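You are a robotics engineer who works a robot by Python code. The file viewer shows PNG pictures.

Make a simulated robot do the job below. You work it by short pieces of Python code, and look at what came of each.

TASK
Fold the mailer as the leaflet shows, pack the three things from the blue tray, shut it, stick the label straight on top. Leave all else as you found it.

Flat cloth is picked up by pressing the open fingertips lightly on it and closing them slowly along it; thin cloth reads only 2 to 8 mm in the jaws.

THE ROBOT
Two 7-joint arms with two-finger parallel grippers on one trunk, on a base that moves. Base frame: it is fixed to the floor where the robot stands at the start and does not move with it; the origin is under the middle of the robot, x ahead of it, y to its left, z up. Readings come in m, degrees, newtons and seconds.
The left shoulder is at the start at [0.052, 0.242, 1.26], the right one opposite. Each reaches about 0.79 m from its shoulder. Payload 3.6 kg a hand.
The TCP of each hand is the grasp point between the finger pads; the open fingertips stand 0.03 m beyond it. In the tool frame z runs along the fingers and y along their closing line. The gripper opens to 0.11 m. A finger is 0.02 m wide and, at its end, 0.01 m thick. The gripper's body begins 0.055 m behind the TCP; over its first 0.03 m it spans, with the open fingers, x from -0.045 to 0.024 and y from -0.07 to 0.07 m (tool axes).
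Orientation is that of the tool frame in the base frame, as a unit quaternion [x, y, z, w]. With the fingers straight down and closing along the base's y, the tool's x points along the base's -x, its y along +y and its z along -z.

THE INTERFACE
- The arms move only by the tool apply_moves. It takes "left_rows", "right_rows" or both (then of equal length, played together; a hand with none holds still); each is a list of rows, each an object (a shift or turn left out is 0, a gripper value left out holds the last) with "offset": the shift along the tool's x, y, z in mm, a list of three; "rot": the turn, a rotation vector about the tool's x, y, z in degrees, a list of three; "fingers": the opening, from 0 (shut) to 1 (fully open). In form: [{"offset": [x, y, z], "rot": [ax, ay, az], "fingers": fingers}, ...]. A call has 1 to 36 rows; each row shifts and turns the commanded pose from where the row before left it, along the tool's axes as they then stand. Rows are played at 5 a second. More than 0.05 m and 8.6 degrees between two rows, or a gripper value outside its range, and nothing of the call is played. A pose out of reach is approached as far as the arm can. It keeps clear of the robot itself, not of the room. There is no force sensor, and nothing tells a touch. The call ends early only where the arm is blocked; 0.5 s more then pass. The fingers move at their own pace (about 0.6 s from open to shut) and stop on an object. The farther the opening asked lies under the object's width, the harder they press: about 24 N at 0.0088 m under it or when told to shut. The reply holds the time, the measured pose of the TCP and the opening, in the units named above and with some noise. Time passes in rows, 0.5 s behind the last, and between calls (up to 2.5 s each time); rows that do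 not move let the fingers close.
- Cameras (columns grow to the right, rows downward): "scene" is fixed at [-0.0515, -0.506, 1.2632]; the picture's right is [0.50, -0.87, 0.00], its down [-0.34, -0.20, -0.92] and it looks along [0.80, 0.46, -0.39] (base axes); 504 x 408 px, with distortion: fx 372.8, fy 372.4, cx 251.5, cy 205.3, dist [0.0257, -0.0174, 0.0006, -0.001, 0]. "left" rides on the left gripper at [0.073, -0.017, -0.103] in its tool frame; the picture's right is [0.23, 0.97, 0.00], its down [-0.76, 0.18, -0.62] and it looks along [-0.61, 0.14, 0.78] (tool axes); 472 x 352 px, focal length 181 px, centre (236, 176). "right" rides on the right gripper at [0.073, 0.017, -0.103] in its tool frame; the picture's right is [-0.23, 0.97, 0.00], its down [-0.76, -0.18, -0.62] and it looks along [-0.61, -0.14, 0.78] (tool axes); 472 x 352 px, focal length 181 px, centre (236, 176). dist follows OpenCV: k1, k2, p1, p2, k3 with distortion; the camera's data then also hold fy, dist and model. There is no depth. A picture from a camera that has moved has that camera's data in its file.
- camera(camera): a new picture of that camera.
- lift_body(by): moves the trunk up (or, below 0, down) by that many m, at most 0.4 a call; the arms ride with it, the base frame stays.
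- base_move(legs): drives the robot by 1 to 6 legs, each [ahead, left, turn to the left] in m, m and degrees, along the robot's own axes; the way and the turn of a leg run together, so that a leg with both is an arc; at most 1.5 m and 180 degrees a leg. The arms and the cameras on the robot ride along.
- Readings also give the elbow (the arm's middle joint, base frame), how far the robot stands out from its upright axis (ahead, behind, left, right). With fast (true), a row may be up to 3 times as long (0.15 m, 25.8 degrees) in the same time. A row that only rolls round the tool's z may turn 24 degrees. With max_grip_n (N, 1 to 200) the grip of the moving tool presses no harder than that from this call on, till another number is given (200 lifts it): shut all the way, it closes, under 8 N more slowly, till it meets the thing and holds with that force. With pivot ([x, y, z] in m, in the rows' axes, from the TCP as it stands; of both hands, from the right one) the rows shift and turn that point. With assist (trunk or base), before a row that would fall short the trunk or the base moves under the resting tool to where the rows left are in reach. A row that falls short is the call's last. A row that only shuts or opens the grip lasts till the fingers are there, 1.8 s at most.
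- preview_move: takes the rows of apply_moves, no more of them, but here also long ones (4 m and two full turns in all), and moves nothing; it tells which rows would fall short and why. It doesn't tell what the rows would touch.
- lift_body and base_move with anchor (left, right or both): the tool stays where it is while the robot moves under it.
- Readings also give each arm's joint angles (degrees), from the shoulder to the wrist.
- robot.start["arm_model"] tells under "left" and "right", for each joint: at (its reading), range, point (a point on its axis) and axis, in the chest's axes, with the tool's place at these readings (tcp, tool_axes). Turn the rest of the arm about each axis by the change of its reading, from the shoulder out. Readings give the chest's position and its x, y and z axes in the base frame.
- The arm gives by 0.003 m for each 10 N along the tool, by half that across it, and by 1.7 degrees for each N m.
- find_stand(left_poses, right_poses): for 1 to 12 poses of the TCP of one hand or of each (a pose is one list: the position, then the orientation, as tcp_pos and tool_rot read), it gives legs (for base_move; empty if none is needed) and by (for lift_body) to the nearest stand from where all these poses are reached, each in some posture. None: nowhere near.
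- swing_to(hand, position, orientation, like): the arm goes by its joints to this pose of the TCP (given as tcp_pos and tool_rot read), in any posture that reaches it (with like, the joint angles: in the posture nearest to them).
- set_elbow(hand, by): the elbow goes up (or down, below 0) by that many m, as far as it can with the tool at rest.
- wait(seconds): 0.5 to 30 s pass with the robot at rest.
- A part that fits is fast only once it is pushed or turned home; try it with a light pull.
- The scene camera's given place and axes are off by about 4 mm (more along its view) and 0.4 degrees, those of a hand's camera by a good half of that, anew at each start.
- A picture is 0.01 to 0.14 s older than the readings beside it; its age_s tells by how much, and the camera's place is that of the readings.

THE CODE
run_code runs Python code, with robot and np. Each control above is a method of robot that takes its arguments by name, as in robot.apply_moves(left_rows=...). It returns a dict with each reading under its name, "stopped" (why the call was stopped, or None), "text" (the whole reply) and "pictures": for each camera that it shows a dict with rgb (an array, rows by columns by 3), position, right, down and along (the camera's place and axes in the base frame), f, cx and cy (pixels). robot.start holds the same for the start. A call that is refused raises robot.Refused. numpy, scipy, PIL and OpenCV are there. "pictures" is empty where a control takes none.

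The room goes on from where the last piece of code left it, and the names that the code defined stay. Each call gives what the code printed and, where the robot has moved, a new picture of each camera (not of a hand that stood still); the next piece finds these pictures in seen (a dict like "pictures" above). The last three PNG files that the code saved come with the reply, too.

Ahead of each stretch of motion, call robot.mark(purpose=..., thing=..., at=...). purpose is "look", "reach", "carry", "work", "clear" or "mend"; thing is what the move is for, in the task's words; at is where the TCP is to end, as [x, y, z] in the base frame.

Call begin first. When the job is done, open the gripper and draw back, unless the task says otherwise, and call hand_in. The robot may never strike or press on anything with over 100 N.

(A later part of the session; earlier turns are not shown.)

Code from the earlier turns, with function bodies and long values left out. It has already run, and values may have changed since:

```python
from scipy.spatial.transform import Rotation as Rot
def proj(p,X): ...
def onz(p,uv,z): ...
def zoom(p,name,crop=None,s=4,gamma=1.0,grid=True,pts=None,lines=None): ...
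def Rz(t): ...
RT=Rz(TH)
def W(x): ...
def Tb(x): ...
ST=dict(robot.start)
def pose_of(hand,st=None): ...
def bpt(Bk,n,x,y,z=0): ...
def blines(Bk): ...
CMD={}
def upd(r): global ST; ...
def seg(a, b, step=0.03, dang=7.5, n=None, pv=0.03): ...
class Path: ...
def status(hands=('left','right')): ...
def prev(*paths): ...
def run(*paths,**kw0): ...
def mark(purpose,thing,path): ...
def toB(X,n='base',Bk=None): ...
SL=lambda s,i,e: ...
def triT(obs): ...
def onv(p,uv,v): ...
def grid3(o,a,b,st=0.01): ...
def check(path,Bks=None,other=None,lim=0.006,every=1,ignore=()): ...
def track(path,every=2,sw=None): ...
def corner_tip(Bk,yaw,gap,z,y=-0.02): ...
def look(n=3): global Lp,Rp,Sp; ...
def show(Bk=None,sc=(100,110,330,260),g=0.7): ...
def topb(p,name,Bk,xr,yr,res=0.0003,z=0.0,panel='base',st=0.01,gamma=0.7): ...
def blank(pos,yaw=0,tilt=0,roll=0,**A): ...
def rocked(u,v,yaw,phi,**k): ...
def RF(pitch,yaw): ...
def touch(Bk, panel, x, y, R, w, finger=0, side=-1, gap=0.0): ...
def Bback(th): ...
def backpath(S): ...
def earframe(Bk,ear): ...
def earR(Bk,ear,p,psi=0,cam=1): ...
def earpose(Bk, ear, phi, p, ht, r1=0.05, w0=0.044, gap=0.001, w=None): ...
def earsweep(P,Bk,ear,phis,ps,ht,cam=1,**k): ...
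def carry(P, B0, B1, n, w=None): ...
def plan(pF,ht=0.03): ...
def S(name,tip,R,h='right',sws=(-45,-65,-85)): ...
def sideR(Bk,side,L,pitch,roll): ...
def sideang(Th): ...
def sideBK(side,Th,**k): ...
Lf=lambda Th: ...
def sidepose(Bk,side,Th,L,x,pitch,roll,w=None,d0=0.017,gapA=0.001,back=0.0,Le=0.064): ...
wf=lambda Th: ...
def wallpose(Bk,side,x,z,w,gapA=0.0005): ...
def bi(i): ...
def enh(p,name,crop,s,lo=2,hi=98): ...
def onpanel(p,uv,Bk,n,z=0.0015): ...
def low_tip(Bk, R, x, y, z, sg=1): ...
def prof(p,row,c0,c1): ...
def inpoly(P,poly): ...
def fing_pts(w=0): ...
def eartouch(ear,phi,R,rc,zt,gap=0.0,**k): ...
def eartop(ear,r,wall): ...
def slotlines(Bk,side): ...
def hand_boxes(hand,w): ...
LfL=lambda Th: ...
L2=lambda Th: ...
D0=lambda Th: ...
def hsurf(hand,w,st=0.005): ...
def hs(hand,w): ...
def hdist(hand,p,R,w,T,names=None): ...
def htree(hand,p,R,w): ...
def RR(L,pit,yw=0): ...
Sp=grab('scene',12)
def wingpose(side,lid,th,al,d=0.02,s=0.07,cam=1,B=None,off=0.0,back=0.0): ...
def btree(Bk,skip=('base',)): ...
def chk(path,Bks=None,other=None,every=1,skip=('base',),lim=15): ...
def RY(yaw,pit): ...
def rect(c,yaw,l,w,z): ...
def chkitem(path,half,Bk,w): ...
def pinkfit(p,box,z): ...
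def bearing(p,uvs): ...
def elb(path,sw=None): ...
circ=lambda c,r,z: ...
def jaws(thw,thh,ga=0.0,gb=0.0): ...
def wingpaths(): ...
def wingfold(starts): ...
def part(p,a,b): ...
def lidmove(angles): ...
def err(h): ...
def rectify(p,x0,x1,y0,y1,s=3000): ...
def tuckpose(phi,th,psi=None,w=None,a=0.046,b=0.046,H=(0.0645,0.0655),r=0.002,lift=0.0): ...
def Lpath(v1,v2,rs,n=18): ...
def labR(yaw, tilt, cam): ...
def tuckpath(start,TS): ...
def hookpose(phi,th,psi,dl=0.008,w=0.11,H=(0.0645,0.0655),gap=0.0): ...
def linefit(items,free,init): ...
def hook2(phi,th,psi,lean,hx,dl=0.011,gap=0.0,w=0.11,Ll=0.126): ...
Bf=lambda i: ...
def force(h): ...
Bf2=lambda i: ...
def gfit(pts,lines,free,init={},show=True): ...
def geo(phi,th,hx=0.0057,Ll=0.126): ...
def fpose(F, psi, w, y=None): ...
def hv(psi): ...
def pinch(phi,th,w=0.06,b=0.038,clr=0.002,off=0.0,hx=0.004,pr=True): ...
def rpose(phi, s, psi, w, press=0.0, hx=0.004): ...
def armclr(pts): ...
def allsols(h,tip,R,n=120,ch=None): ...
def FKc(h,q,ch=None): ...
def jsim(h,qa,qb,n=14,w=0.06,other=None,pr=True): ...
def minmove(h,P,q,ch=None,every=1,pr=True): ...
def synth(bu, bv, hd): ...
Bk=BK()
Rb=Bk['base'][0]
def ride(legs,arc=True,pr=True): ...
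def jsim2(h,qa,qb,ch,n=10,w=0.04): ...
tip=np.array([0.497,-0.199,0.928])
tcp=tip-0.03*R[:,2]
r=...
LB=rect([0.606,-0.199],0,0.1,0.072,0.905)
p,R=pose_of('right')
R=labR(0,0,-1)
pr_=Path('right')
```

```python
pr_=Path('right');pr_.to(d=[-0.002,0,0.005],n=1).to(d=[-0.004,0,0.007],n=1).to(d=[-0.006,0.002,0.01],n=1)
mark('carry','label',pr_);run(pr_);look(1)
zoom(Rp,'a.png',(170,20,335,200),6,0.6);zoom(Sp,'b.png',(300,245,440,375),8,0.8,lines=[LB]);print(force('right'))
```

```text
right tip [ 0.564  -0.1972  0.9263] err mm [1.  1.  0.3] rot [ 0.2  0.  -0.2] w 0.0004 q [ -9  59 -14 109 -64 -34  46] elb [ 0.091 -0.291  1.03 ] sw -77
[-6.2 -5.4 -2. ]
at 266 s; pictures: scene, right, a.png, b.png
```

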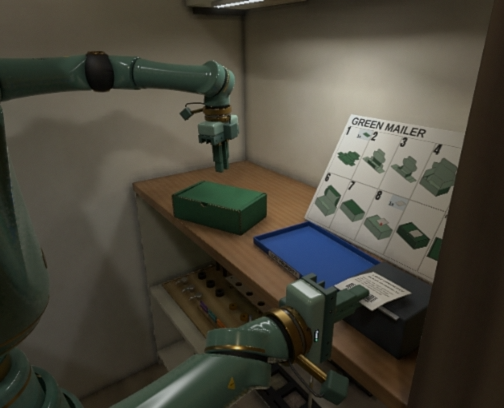

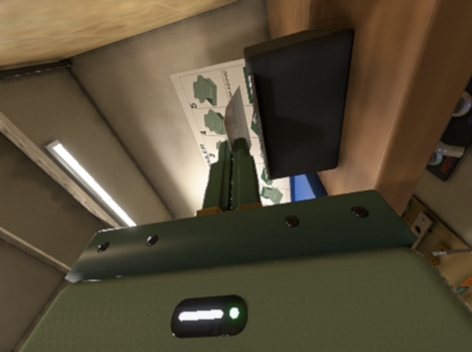

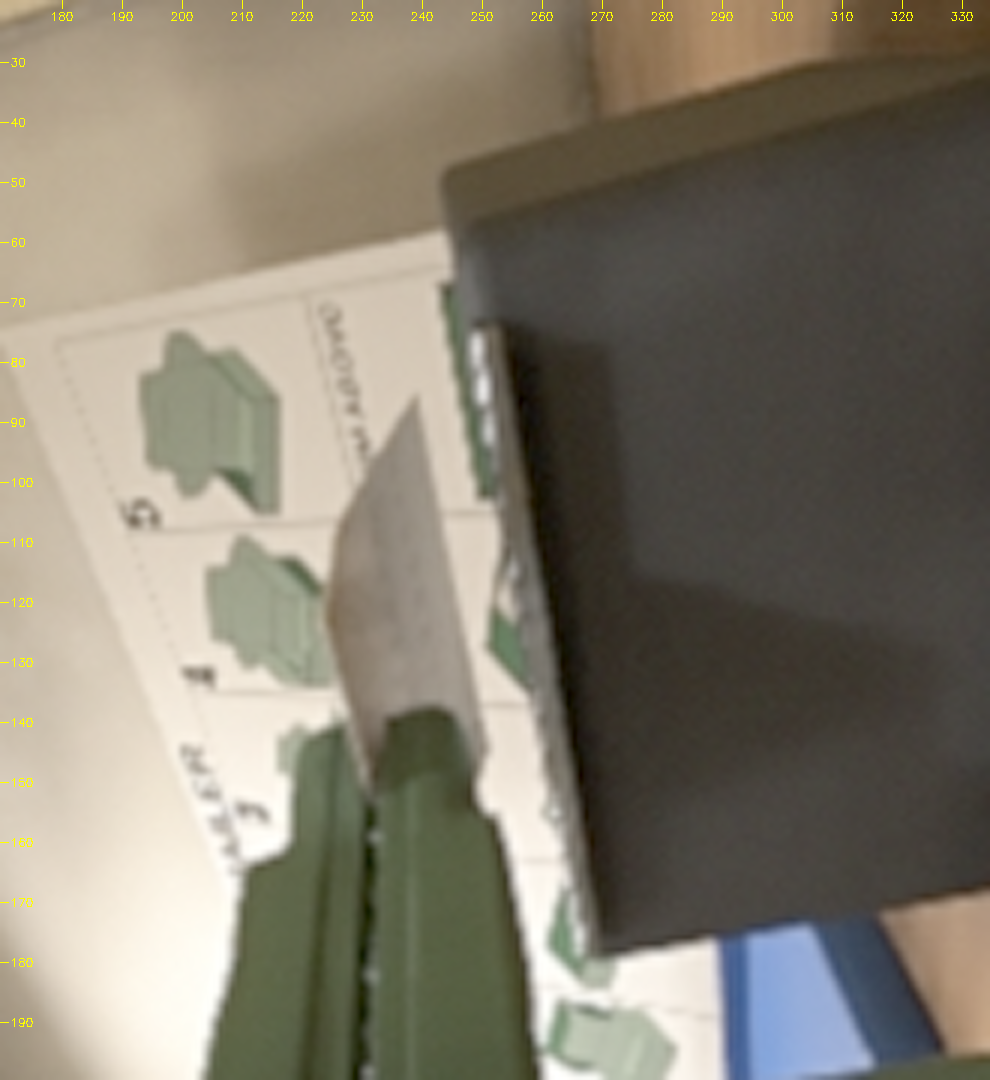

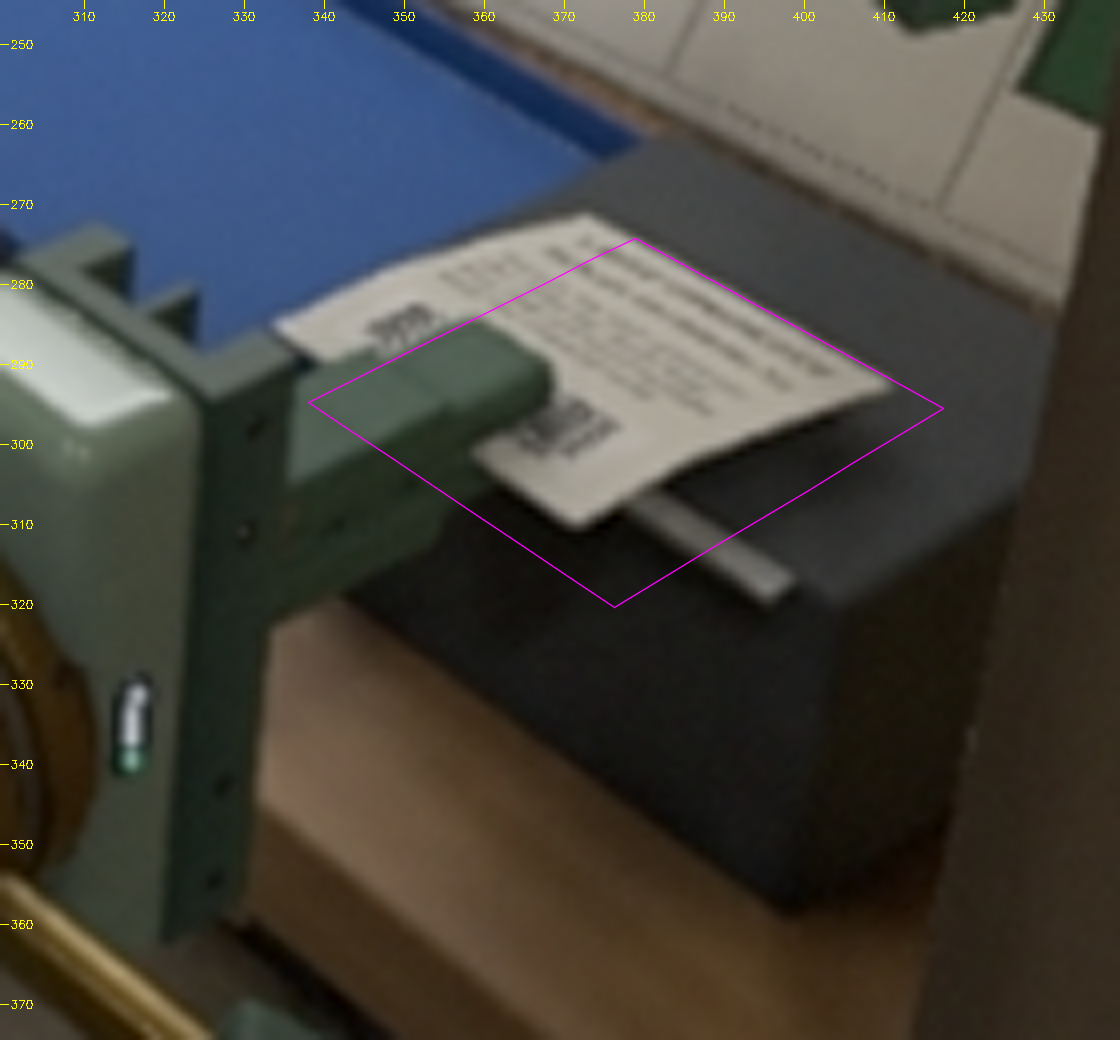

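```python
YL=-0.019;R=labR(24.6,6,-1);th=bpt(Bk,'base',-0.026,YL,0.105)
pr_=Path('right');pr_.via([[0.555,-0.16,0.945],[0.565,0.10,0.95],th+[-0.015,-0.05,0.008],th],R,0.0,step=0.035)
pr_.P=pr_.P[:-1]+seg(pr_.P[-2],pr_.P[-1],n=2)
chk(pr_,Bk,Path('left'),lim=20);prev(pr_)
Q=minmove('right',pr_.P,np.array(ST['right_joint angles']),every=3)
```

```text
right 16 every row is in reach
0 [ -8  59 -16 114 -57 -36  37] 0.0 elb [ 0.09 -0.29  1.03] wr [ 0.34 -0.17  0.94] {'post': 160, 'counter': 164, 'disp': 173}
3 [  3  53 -29 122 -42 -42  16] 0.0 elb [ 0.12 -0.27  1.  ] wr [ 0.34 -0.09  0.95] {'post': 221, 'counter': 170, 'disp': 181}
6 [ 14  42 -42 123 -32 -48   1] 0.0 elb [ 0.16 -0.22  0.96] wr [ 0.35 -0.    0.96] {'post': 258, 'counter': 166, 'disp': 208}
9 [ 23  29 -52 118 -27 -52  -9] 0.0 elb [ 0.2  -0.16  0.93] wr [0.36 0.08 0.96] {'post': 268, 'counter': 155, 'disp': 238}
12 [ 31  15 -58 105 -26 -52 -12] 0.0 elb [ 0.24 -0.08  0.92] wr [0.39 0.16 0.96] {'post': 276, 'counter': 133, 'disp': 244}
15 [ 36   5 -61  93 -27 -48 -12] 0.0 elb [ 0.27 -0.03  0.93] wr [0.41 0.22 0.96] {'post': 296, 'counter': 113, 'disp': 246}
at 266 s; pictures: scene
```

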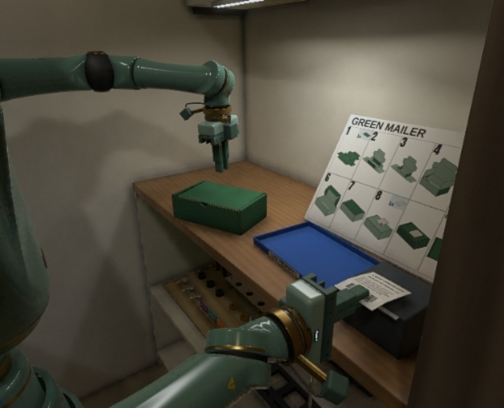

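```python
mark('carry','label',pr_);run(pr_);look(1);P270=(Sp,Rp,Lp)
def boxrect(x0,x1,y0,y1,z): return [W(bpt(Bk,'base',x,y,z)) for x,y in [(x0,y0),(x1,y0),(x1,y1),(x0,y1),(x0,y0)]]
TG=boxrect(-0.046,0.054,YL-0.036,YL+0.036,0.067)
zoom(Lp,'a.png',(120,0,360,230),5,0.8,lines=blines(Bk)+[TG]);zoom(Rp,'b.png',(150,0,400,230),5,0.7,lines=blines(Bk));zoom(Sp,'c.png',(150,130,300,260),8,0.7,lines=[TG])
```

```text
right tip [0.6146 0.3087 0.9352] err mm [ 1.  -0.4 -0.8] rot [ 0.  -0.2 -0.2] w 0.0004 q [ 35   5 -60  92 -28 -48 -12] elb [ 0.263 -0.026  0.923] sw -36
at 270 s; pictures: scene, right, a.png, b.png, c.png
```

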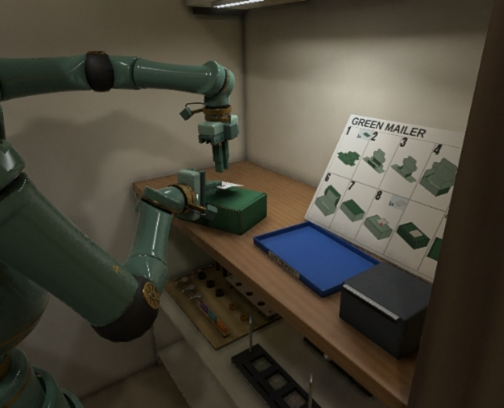

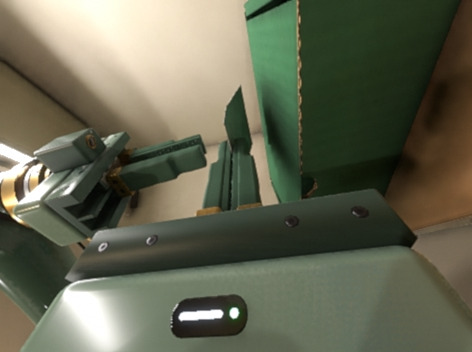

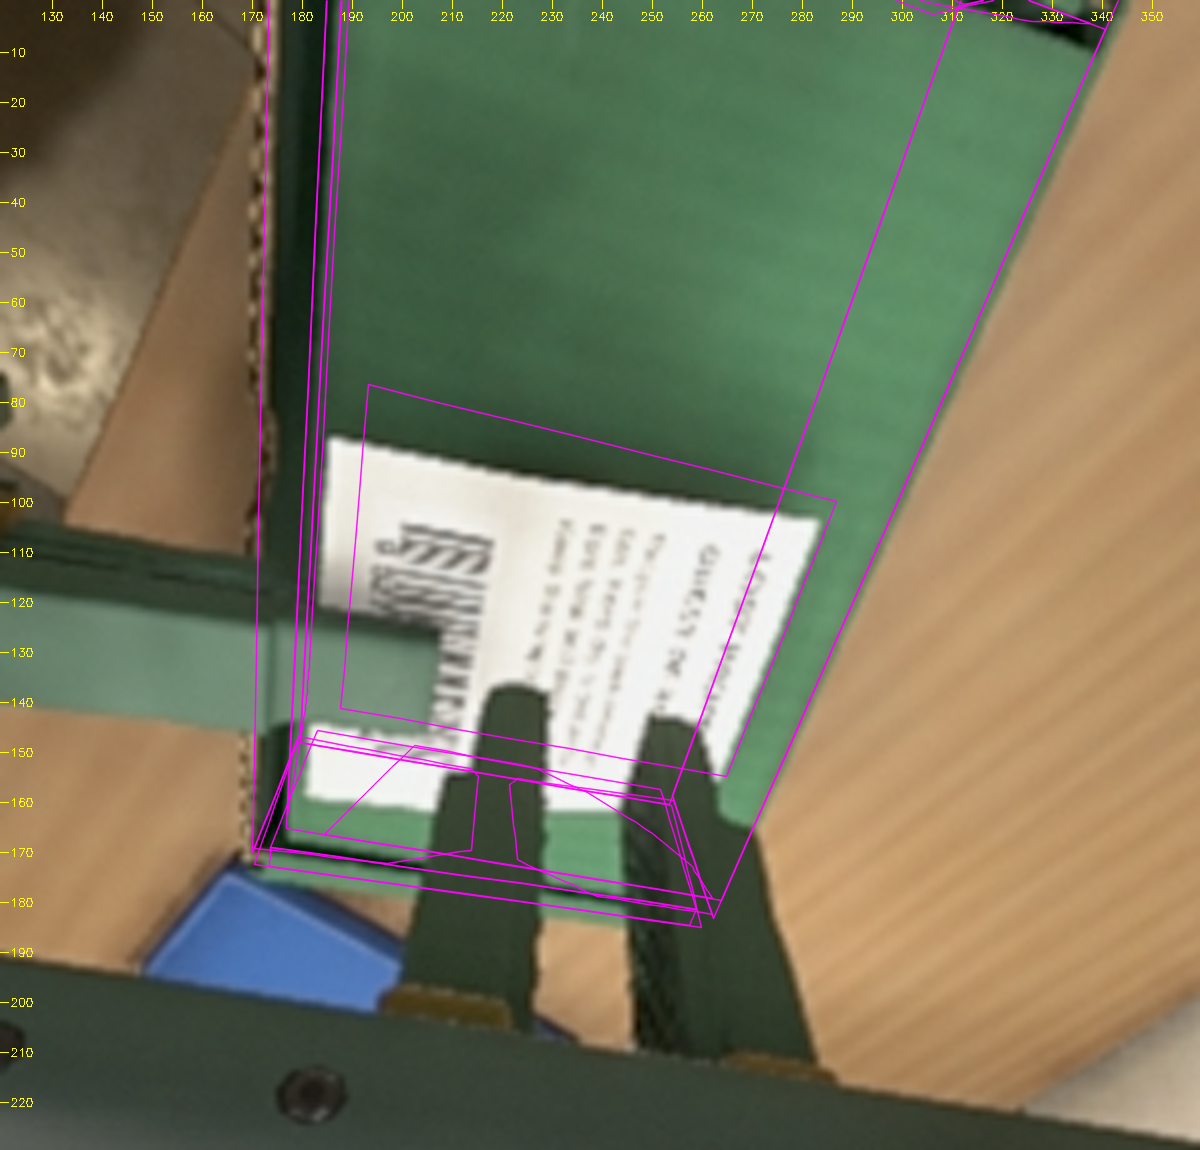

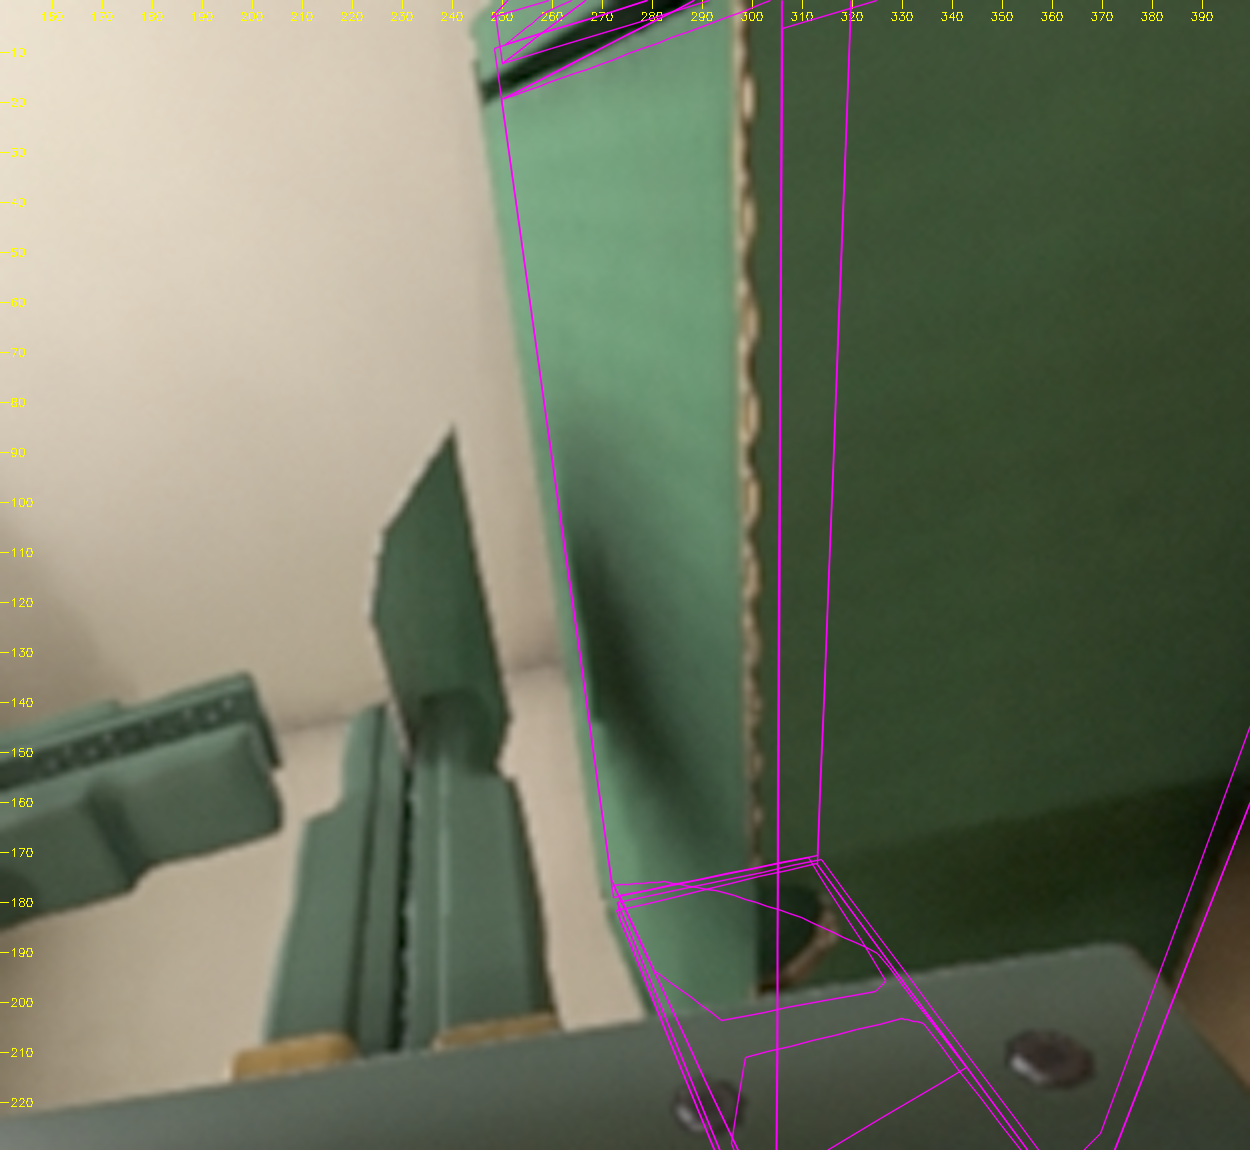

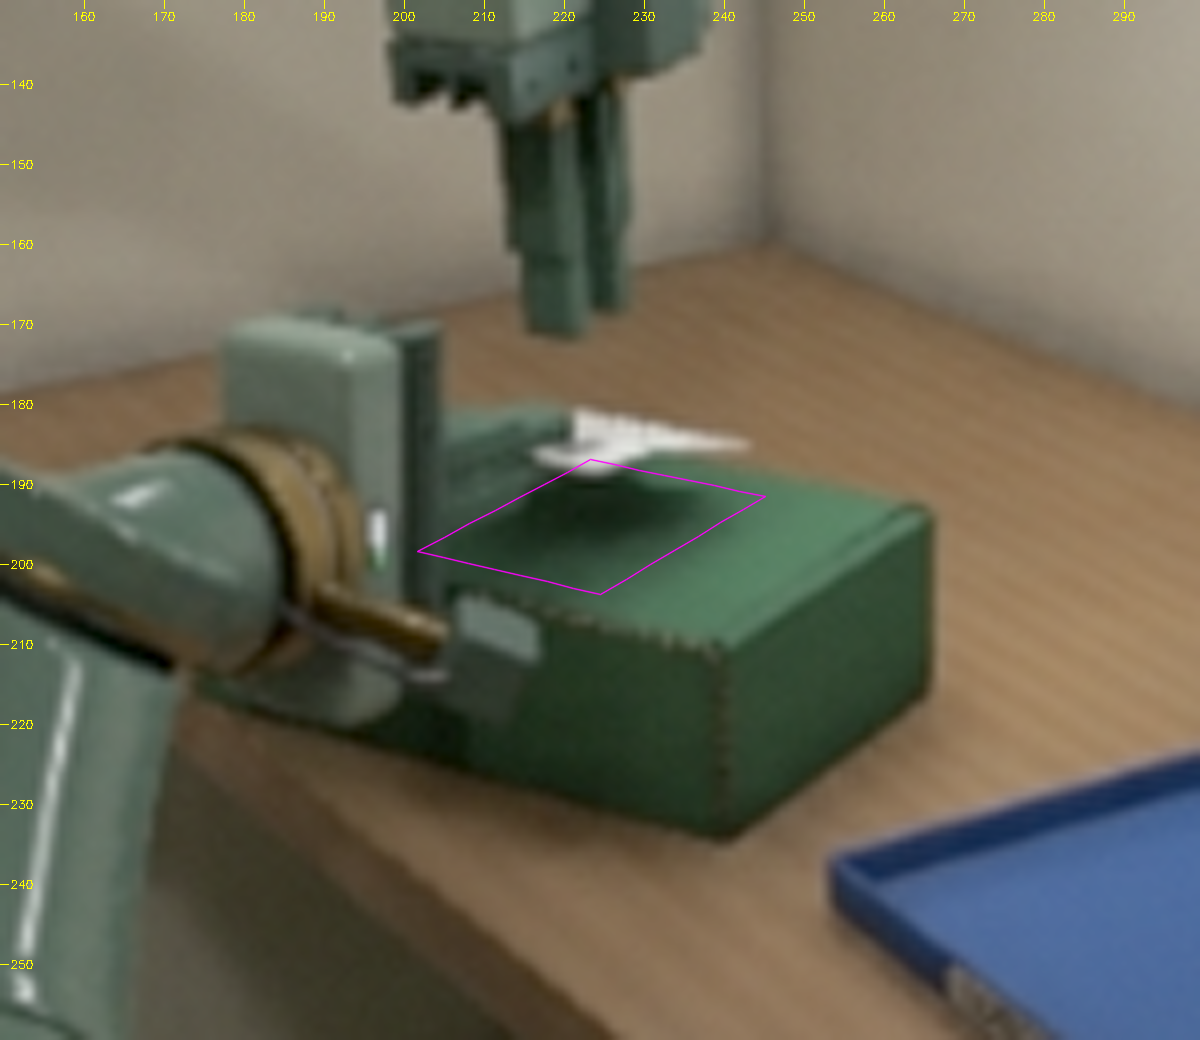

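```python
def bz(p,uv,z): return toB(Tb(onz(p,uv,0.831+z)))
X=triT([(Lp,(283.8,103.7)),(Rp,(251.8,143.5))]);print('far-left',toB(X[0]).round(4),X[1])
X=triT([(Sp,(243.5,185)),(Rp,(240.3,84.5))]);print('far-right',toB(X[0]).round(4),X[1])
def ang(a,b): d=b-a;return round(np.degrees(np.arctan2(-d[0],d[1])),1)
a,b=bz(Lp,(180.7,159),0.106),bz(Lp,(185.4,86.8),0.106);print('near',a.round(4),b.round(4),ang(a,b))
a,b=bz(Lp,(264.5,155),0.086),bz(Lp,(283.8,103.7),0.086);print('far',a.round(4),b.round(4),ang(a,b))
a,b=bz(Lp,(176.7,165),0.065),bz(Lp,(186.3,5),0.065);print('crease',a.round(4),b.round(4),ang(a,b))
a,b=bz(Lp,(271.5,163),0.066),bz(Lp,(338.5,12),0.066);print('hinge',a.round(4),b.round(4),ang(a,b))
print('lid sides',bz(Lp,(190,170),0.065).round(4),bz(Lp,(325,5),0.066).round(4))
for uv in [(297,20),(299.5,170),(246.5,21),(268,160)]: print(uv,bz(Rp,uv,0.0665).round(4))
print(toB(Path('right').tip))
```

```text
far-left [0.0432 0.0182 0.0888] [-0.2 -0.8 -0.4 -0.5]
far-right [ 0.0547 -0.0484  0.0862] [-0.3 -0.5  0.9 -1.4]
near [-0.0477 -0.0551  0.106 ] [-0.0476  0.0165  0.106 ] -0.1
far [ 0.0461 -0.0444  0.086 ] [0.0449 0.0169 0.086 ] 1.1
crease [-0.0578 -0.0951  0.065 ] [-0.0563  0.0669  0.065 ] -0.5
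hinge [ 0.0682 -0.0664  0.066 ] [0.0683 0.0934 0.066 ] -0.1
lid sides [-0.0398 -0.1003  0.065 ] [0.0545 0.0944 0.066 ]
(297, 20) [-0.0594 -0.0891  0.0665]
(299.5, 170) [-0.0589 -0.0069  0.0665]
(246.5, 21) [ 0.0833 -0.0976  0.0665]
(268, 160) [0.0764 0.0724 0.0665]
[-0.026 -0.019  0.105]
at 270 s; pictures: none, as the robot has not moved
```

```python
def lpress(x,y,z,w,psi=90):
    c=np.array([x,z]);return fpose(c-w/2*hv(psi-90),psi,w,y=y)
pr_=Path('right')
for x,z,pt in [(-0.0235,0.098,8),(-0.0215,0.091,9.5),(-0.021,0.086,10),(-0.0205,0.0835,10)]: pr_.to(bpt(Bk,'base',x,YL,z),labR(24.4,pt,-1),0.0,n=1)
pr_.to(d=Rb@[0.0008,0,0],n=2).hold(1)
pl=Path('left')
for x,z,ps,w in [(0.014,0.127,93,0.008),(0.028,0.113,92,0.002),(0.036,0.096,91,0.002),(0.038,0.08,90,0.002),(0.038,0.070,90,0.002),(0.038,0.0635,90,0.002),(0.038,0.0625,90,0.002)]: pl.to(*lpress(x,YL,z,w,ps),n=1)
chk(pl,None,pr_,lim=20);chk(pr_,Bk,pl,lim=6);prev(pl,pr_)
```

```text
left 7 every row is in reach
right 7 every row is in reach
at 270 s; pictures: scene
```

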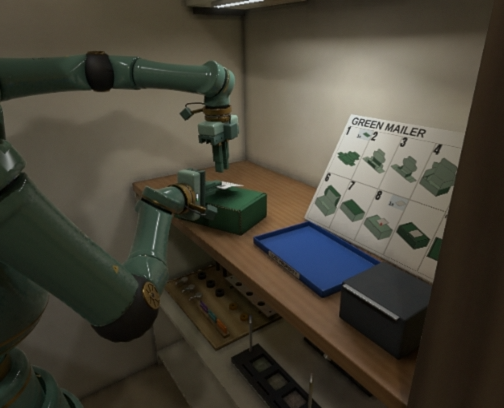

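```python
mark('work','label',pl);run(pl,pr_);look(1);print(force('left'),force('right'))
zoom(Lp,'a.png',(100,0,360,230),5,0.8,lines=[TG]);zoom(Rp,'b.png',(150,0,400,230),5,0.7);zoom(Sp,'c.png',(150,130,300,260),8,0.7,lines=[TG])
```

```text
left tip [0.6697 0.337  0.8976] err mm [-2.1  1.2  4.1] rot [ 0.1  0.1 -0.2] w 0.0002 q [ 91   8 -93  42 119 -99  -1] elb [0.422 0.474 1.155] sw 93
right tip [0.6191 0.3124 0.9143] err mm [-0.2  0.6 -0.2] rot [0.1 0.2 0.1] w 0.0004 q [ 37   5 -61  89 -23 -49 -14] elb [ 0.273 -0.024  0.932] sw -38
[  9.1 -12.6 -13.7] [-0.3 -3.9  0.7]
at 271 s; pictures: scene, right, left, a.png, b.png, c.png
```

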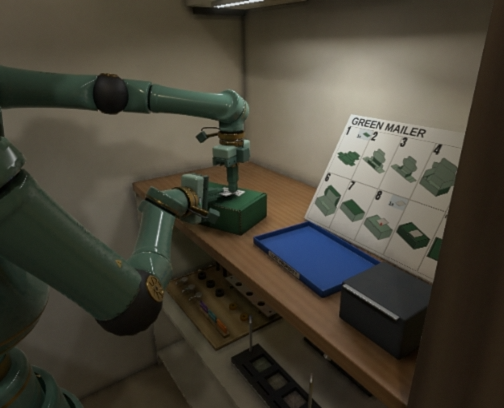

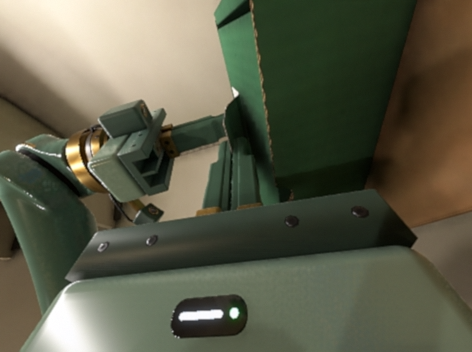

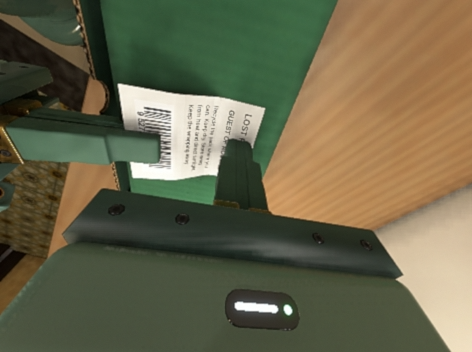

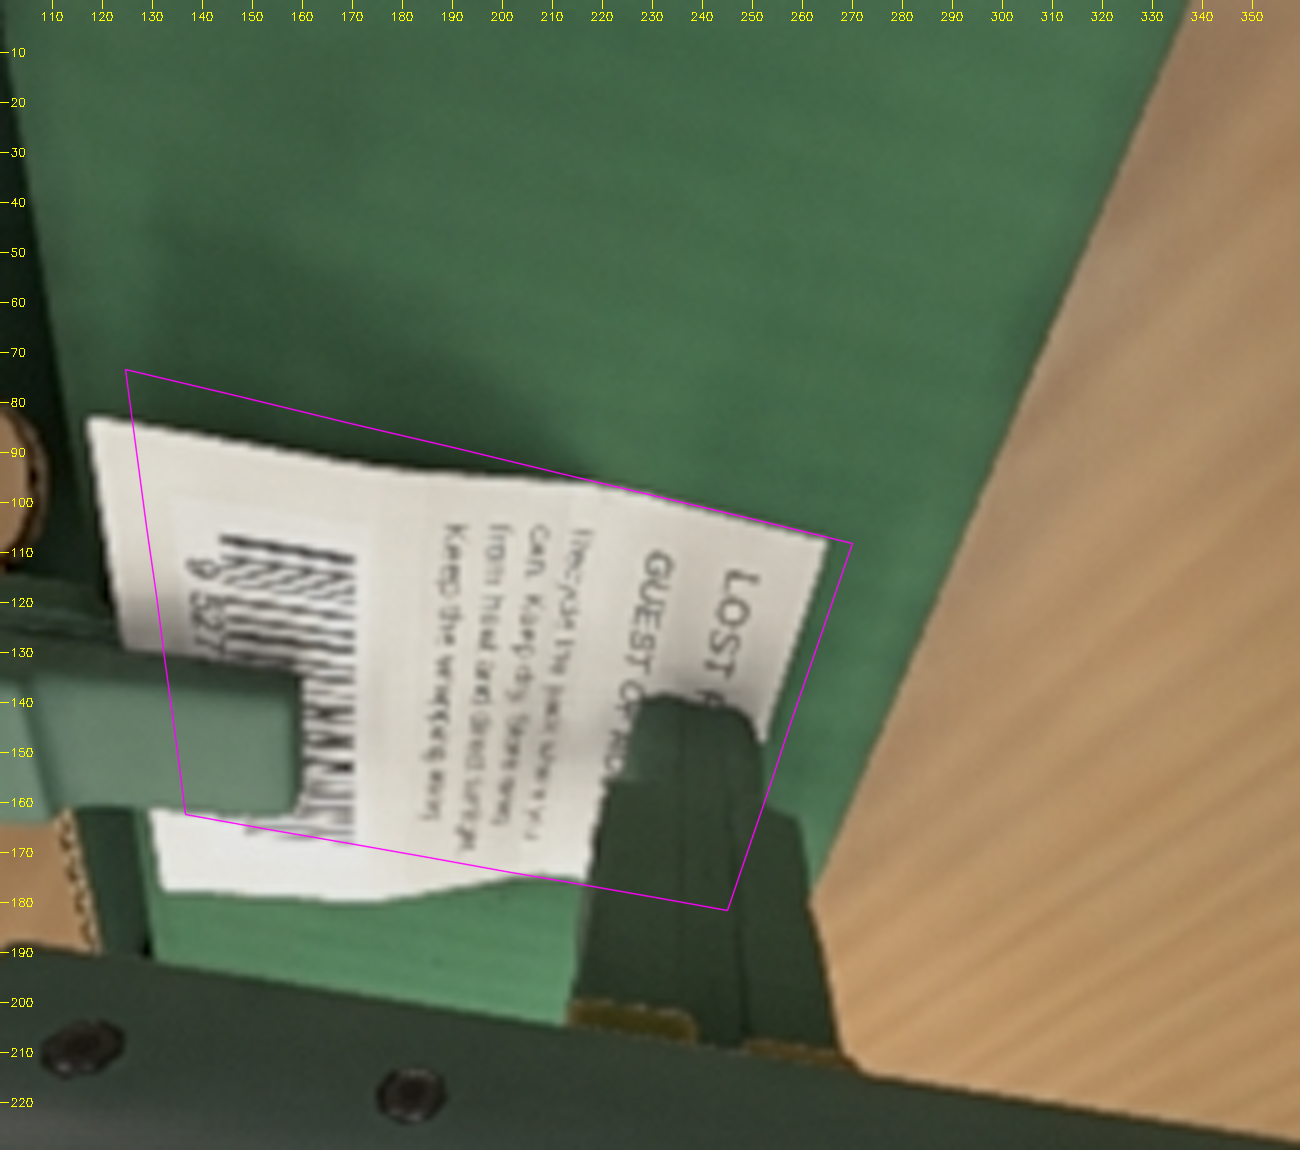

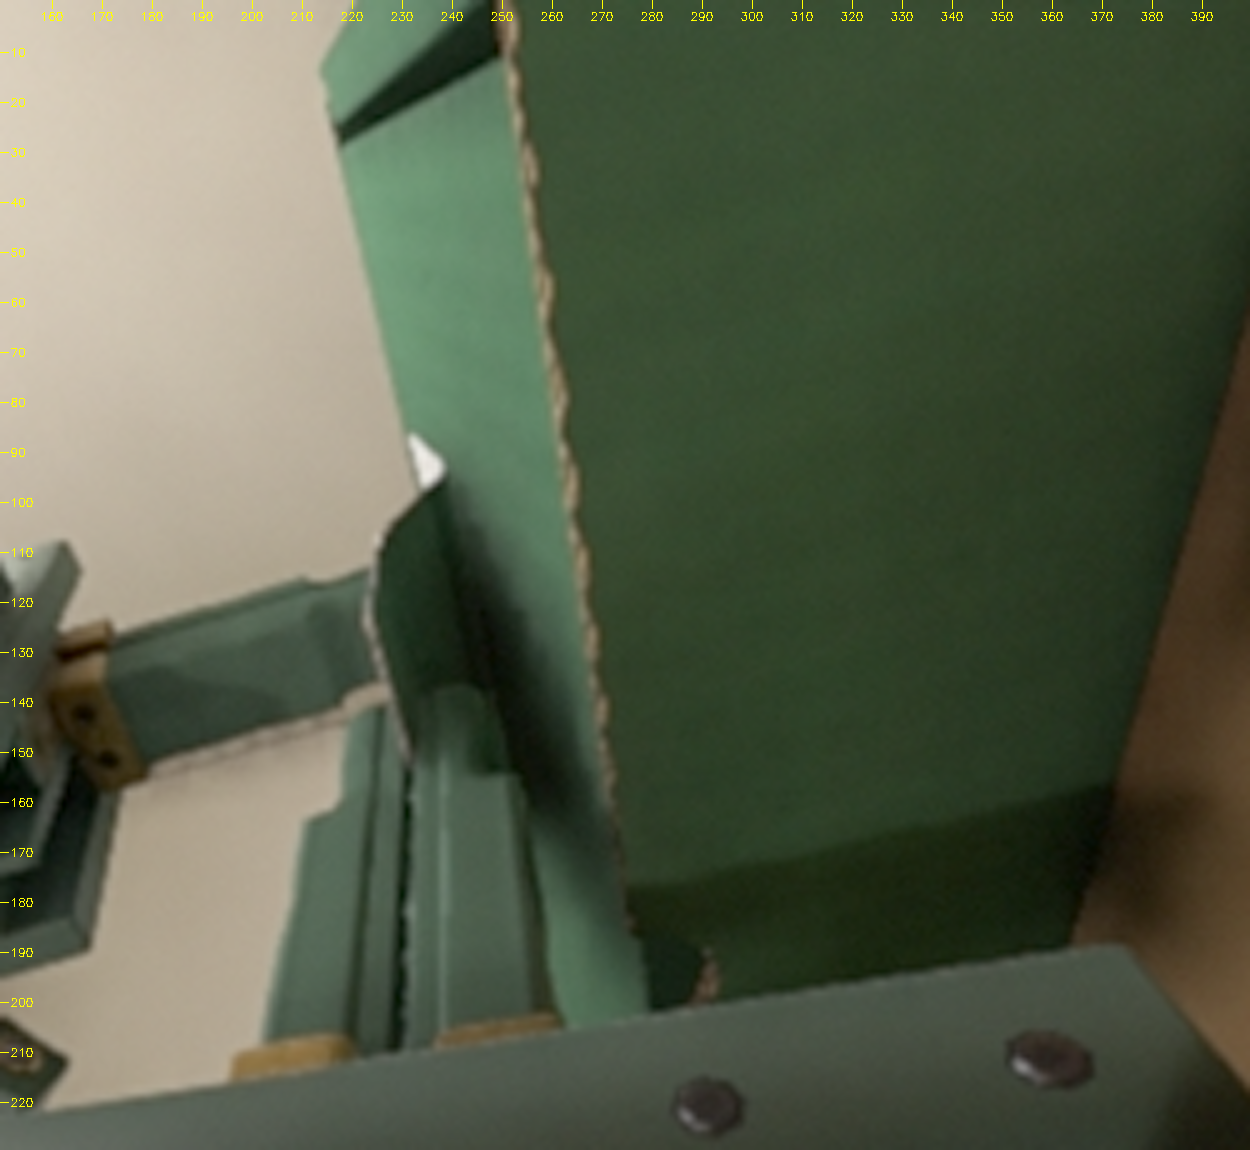

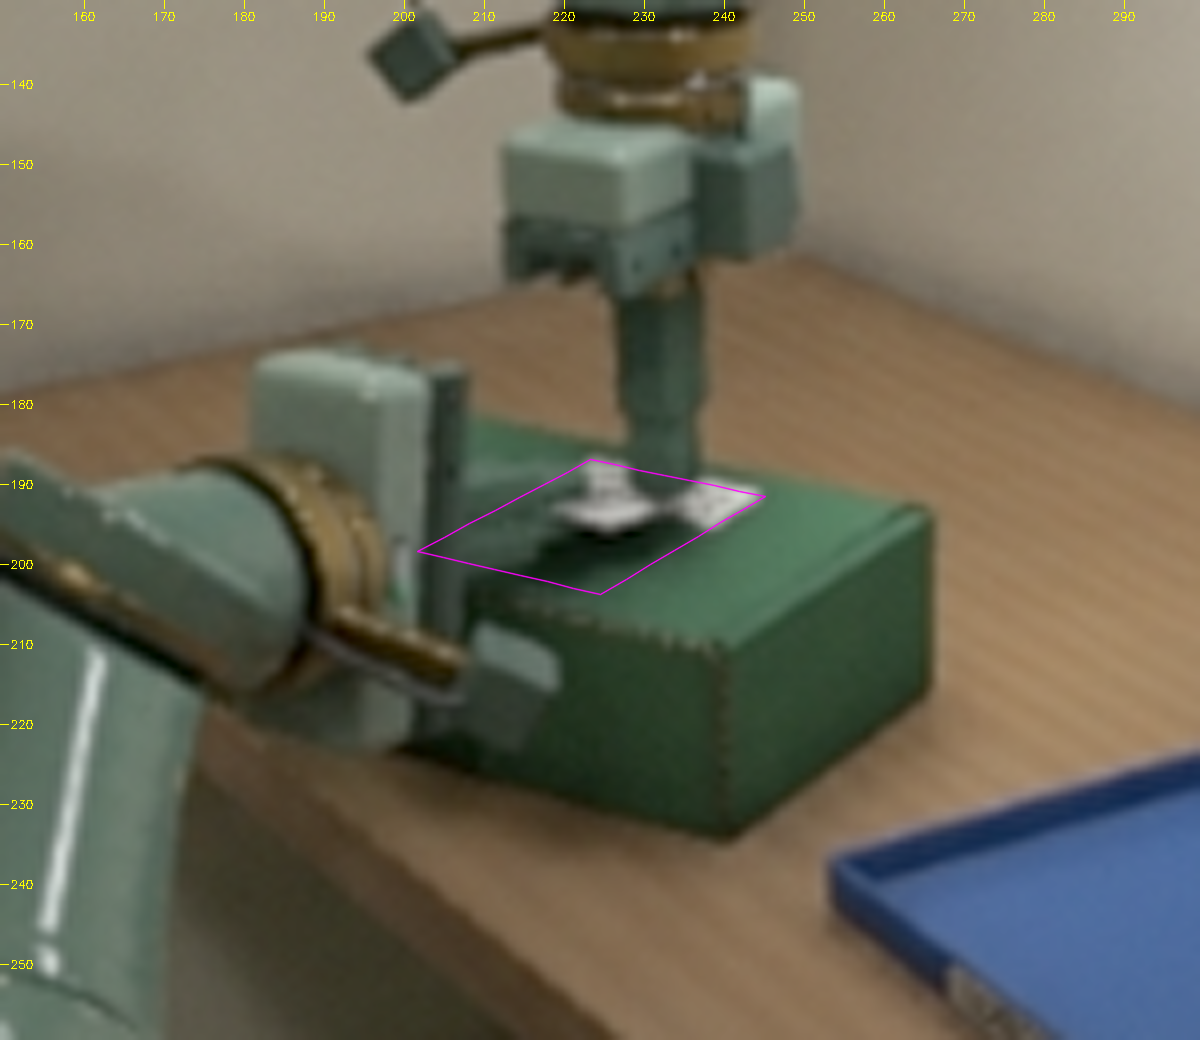

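```python
pr_=Path('right');zt=pr_.cur[1][:,2]
pr_.to(d=[0,0,0.002],w=0.009,n=1).hold(2).to(d=-0.008*zt,n=1).to(d=-0.014*zt,n=1).to(d=-0.022*zt,n=1).to(d=-0.03*zt,n=1)
chk(pr_,Bk,Path('left'),lim=5);mark('clear','label',pr_);run(pr_);look(1);print(force('left'))
zoom(Lp,'a.png',(100,0,360,230),5,0.8,lines=[TG]);zoom(Rp,'b.png',(170,20,330,200),6,0.7);zoom(Sp,'c.png',(150,130,300,260),8,0.7)
```

```text
right tip [0.5546 0.2817 0.9309] err mm [1.7 0.1 1.6] rot [0.  0.1 0. ] w 0.0086 q [ 28  11 -61 108 -21 -57 -17] elb [ 0.233 -0.063  0.912] sw -35
[  7.7 -10.6 -13.7]
at 274 s; pictures: scene, right, a.png, b.png, c.png
```

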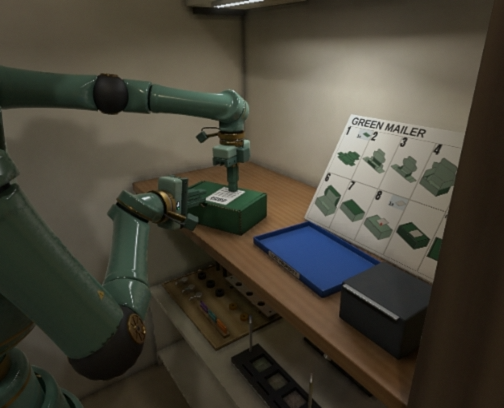

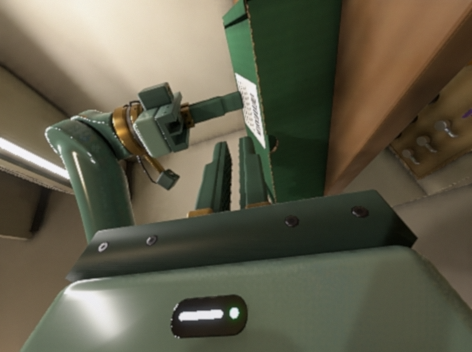

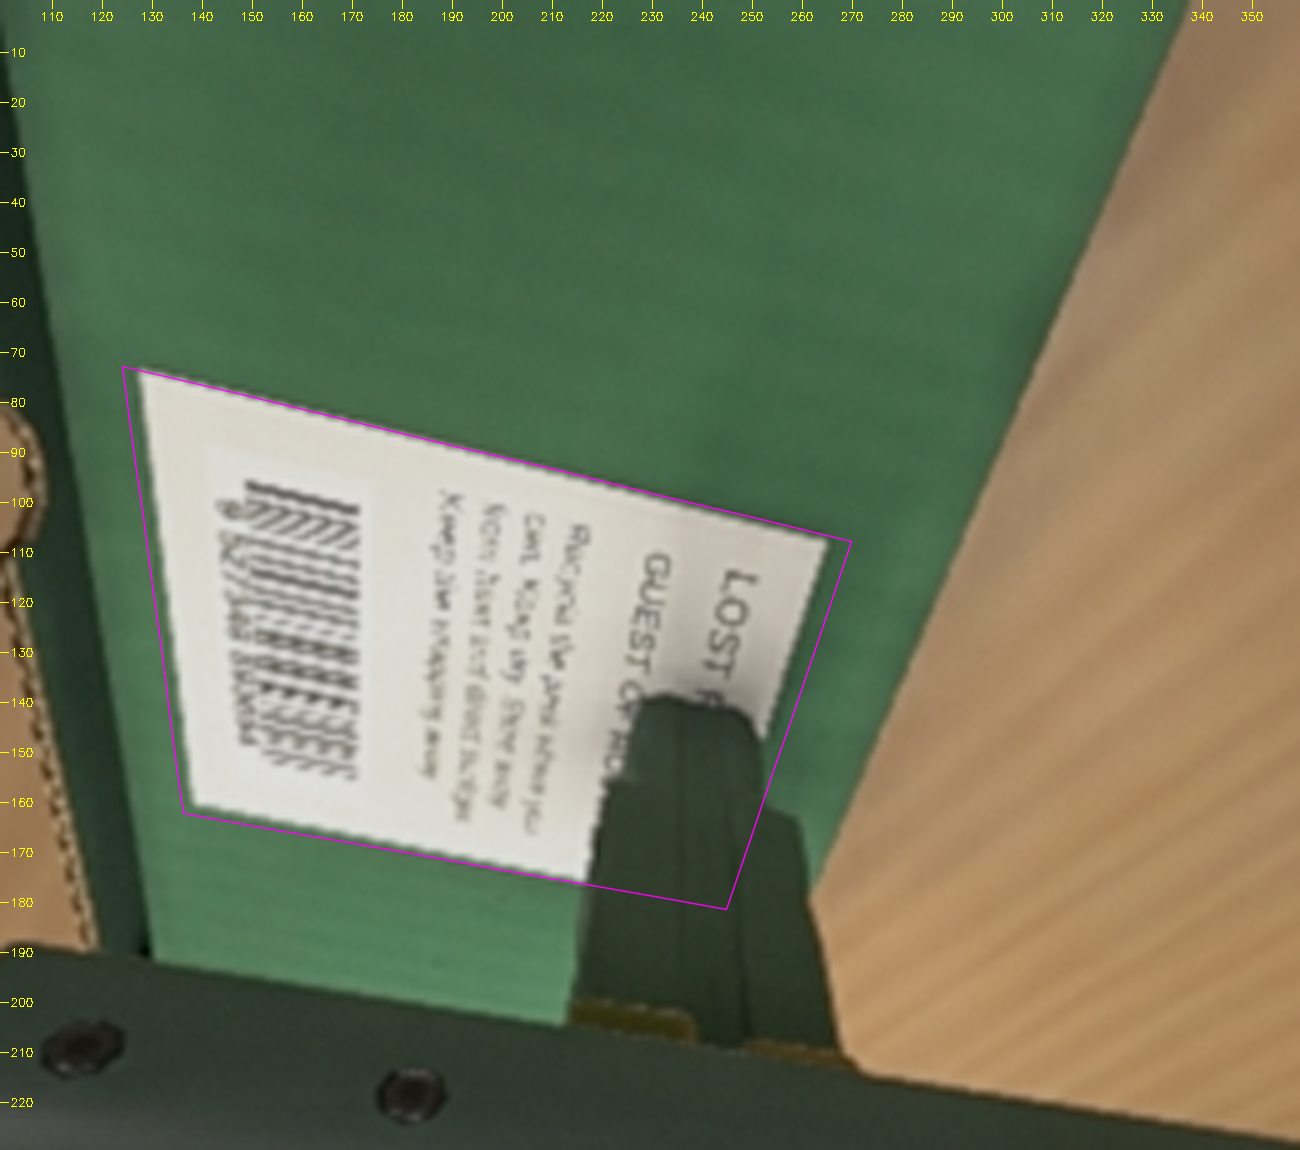

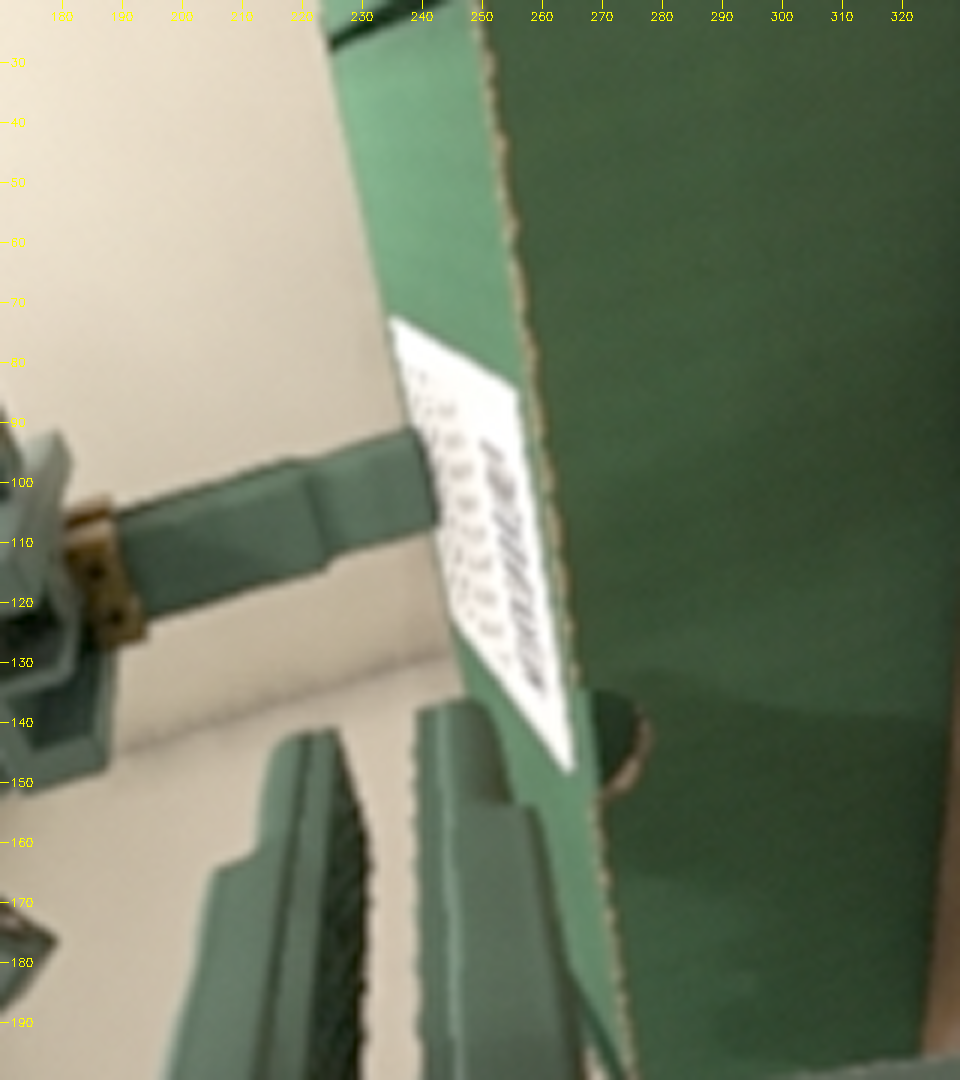

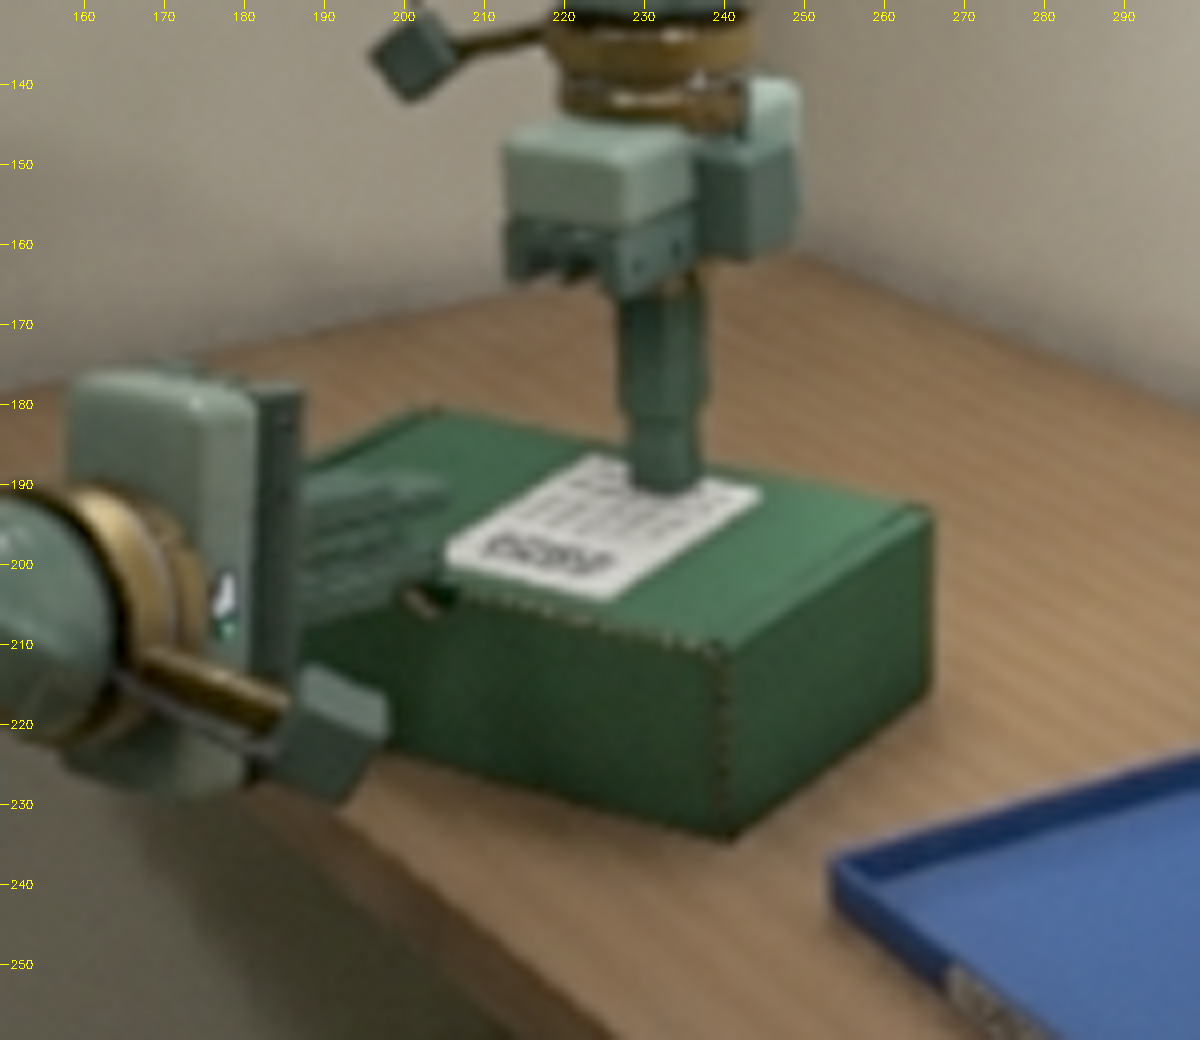

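```python
pl=Path('left')
for x,z,ps in [(0.038,0.072,90),(0.030,0.079,91),(0.010,0.078,92),(0.004,0.069,92),(0.004,0.0605,92),(0.004,0.0605,92),(0.004,0.0605,92),
               (0.004,0.070,92),(-0.004,0.078,92),(-0.022,0.077,92),(-0.028,0.068,92),(-0.028,0.059,92),(-0.028,0.059,92)]:
    pl.to(*lpress(x,YL,z,0.002,ps),n=1)
chk(pl,None,Path('right'),lim=15);prev(pl);mark('work','label',pl);run(pl);look(1);print(force('left'))
zoom(Lp,'a.png',(150,0,410,230),5,0.8,lines=[TG]);zoom(Rp,'b.png',(170,0,330,200),6,0.7);zoom(Sp,'c.png',(150,130,300,260),8,0.7)
```

```text
left 13 every row is in reach
left tip [0.6103 0.3092 0.8957] err mm [-1.5  0.9  5.7] rot [ 0.2 -0.4 -0.1] w 0.0002 q [ 93  17 -98  71 115 -95  18] elb [0.417 0.521 1.168] sw 97
[  7.3  -9.4 -18.9]
at 277 s; pictures: scene, left, a.png, b.png, c.png
```

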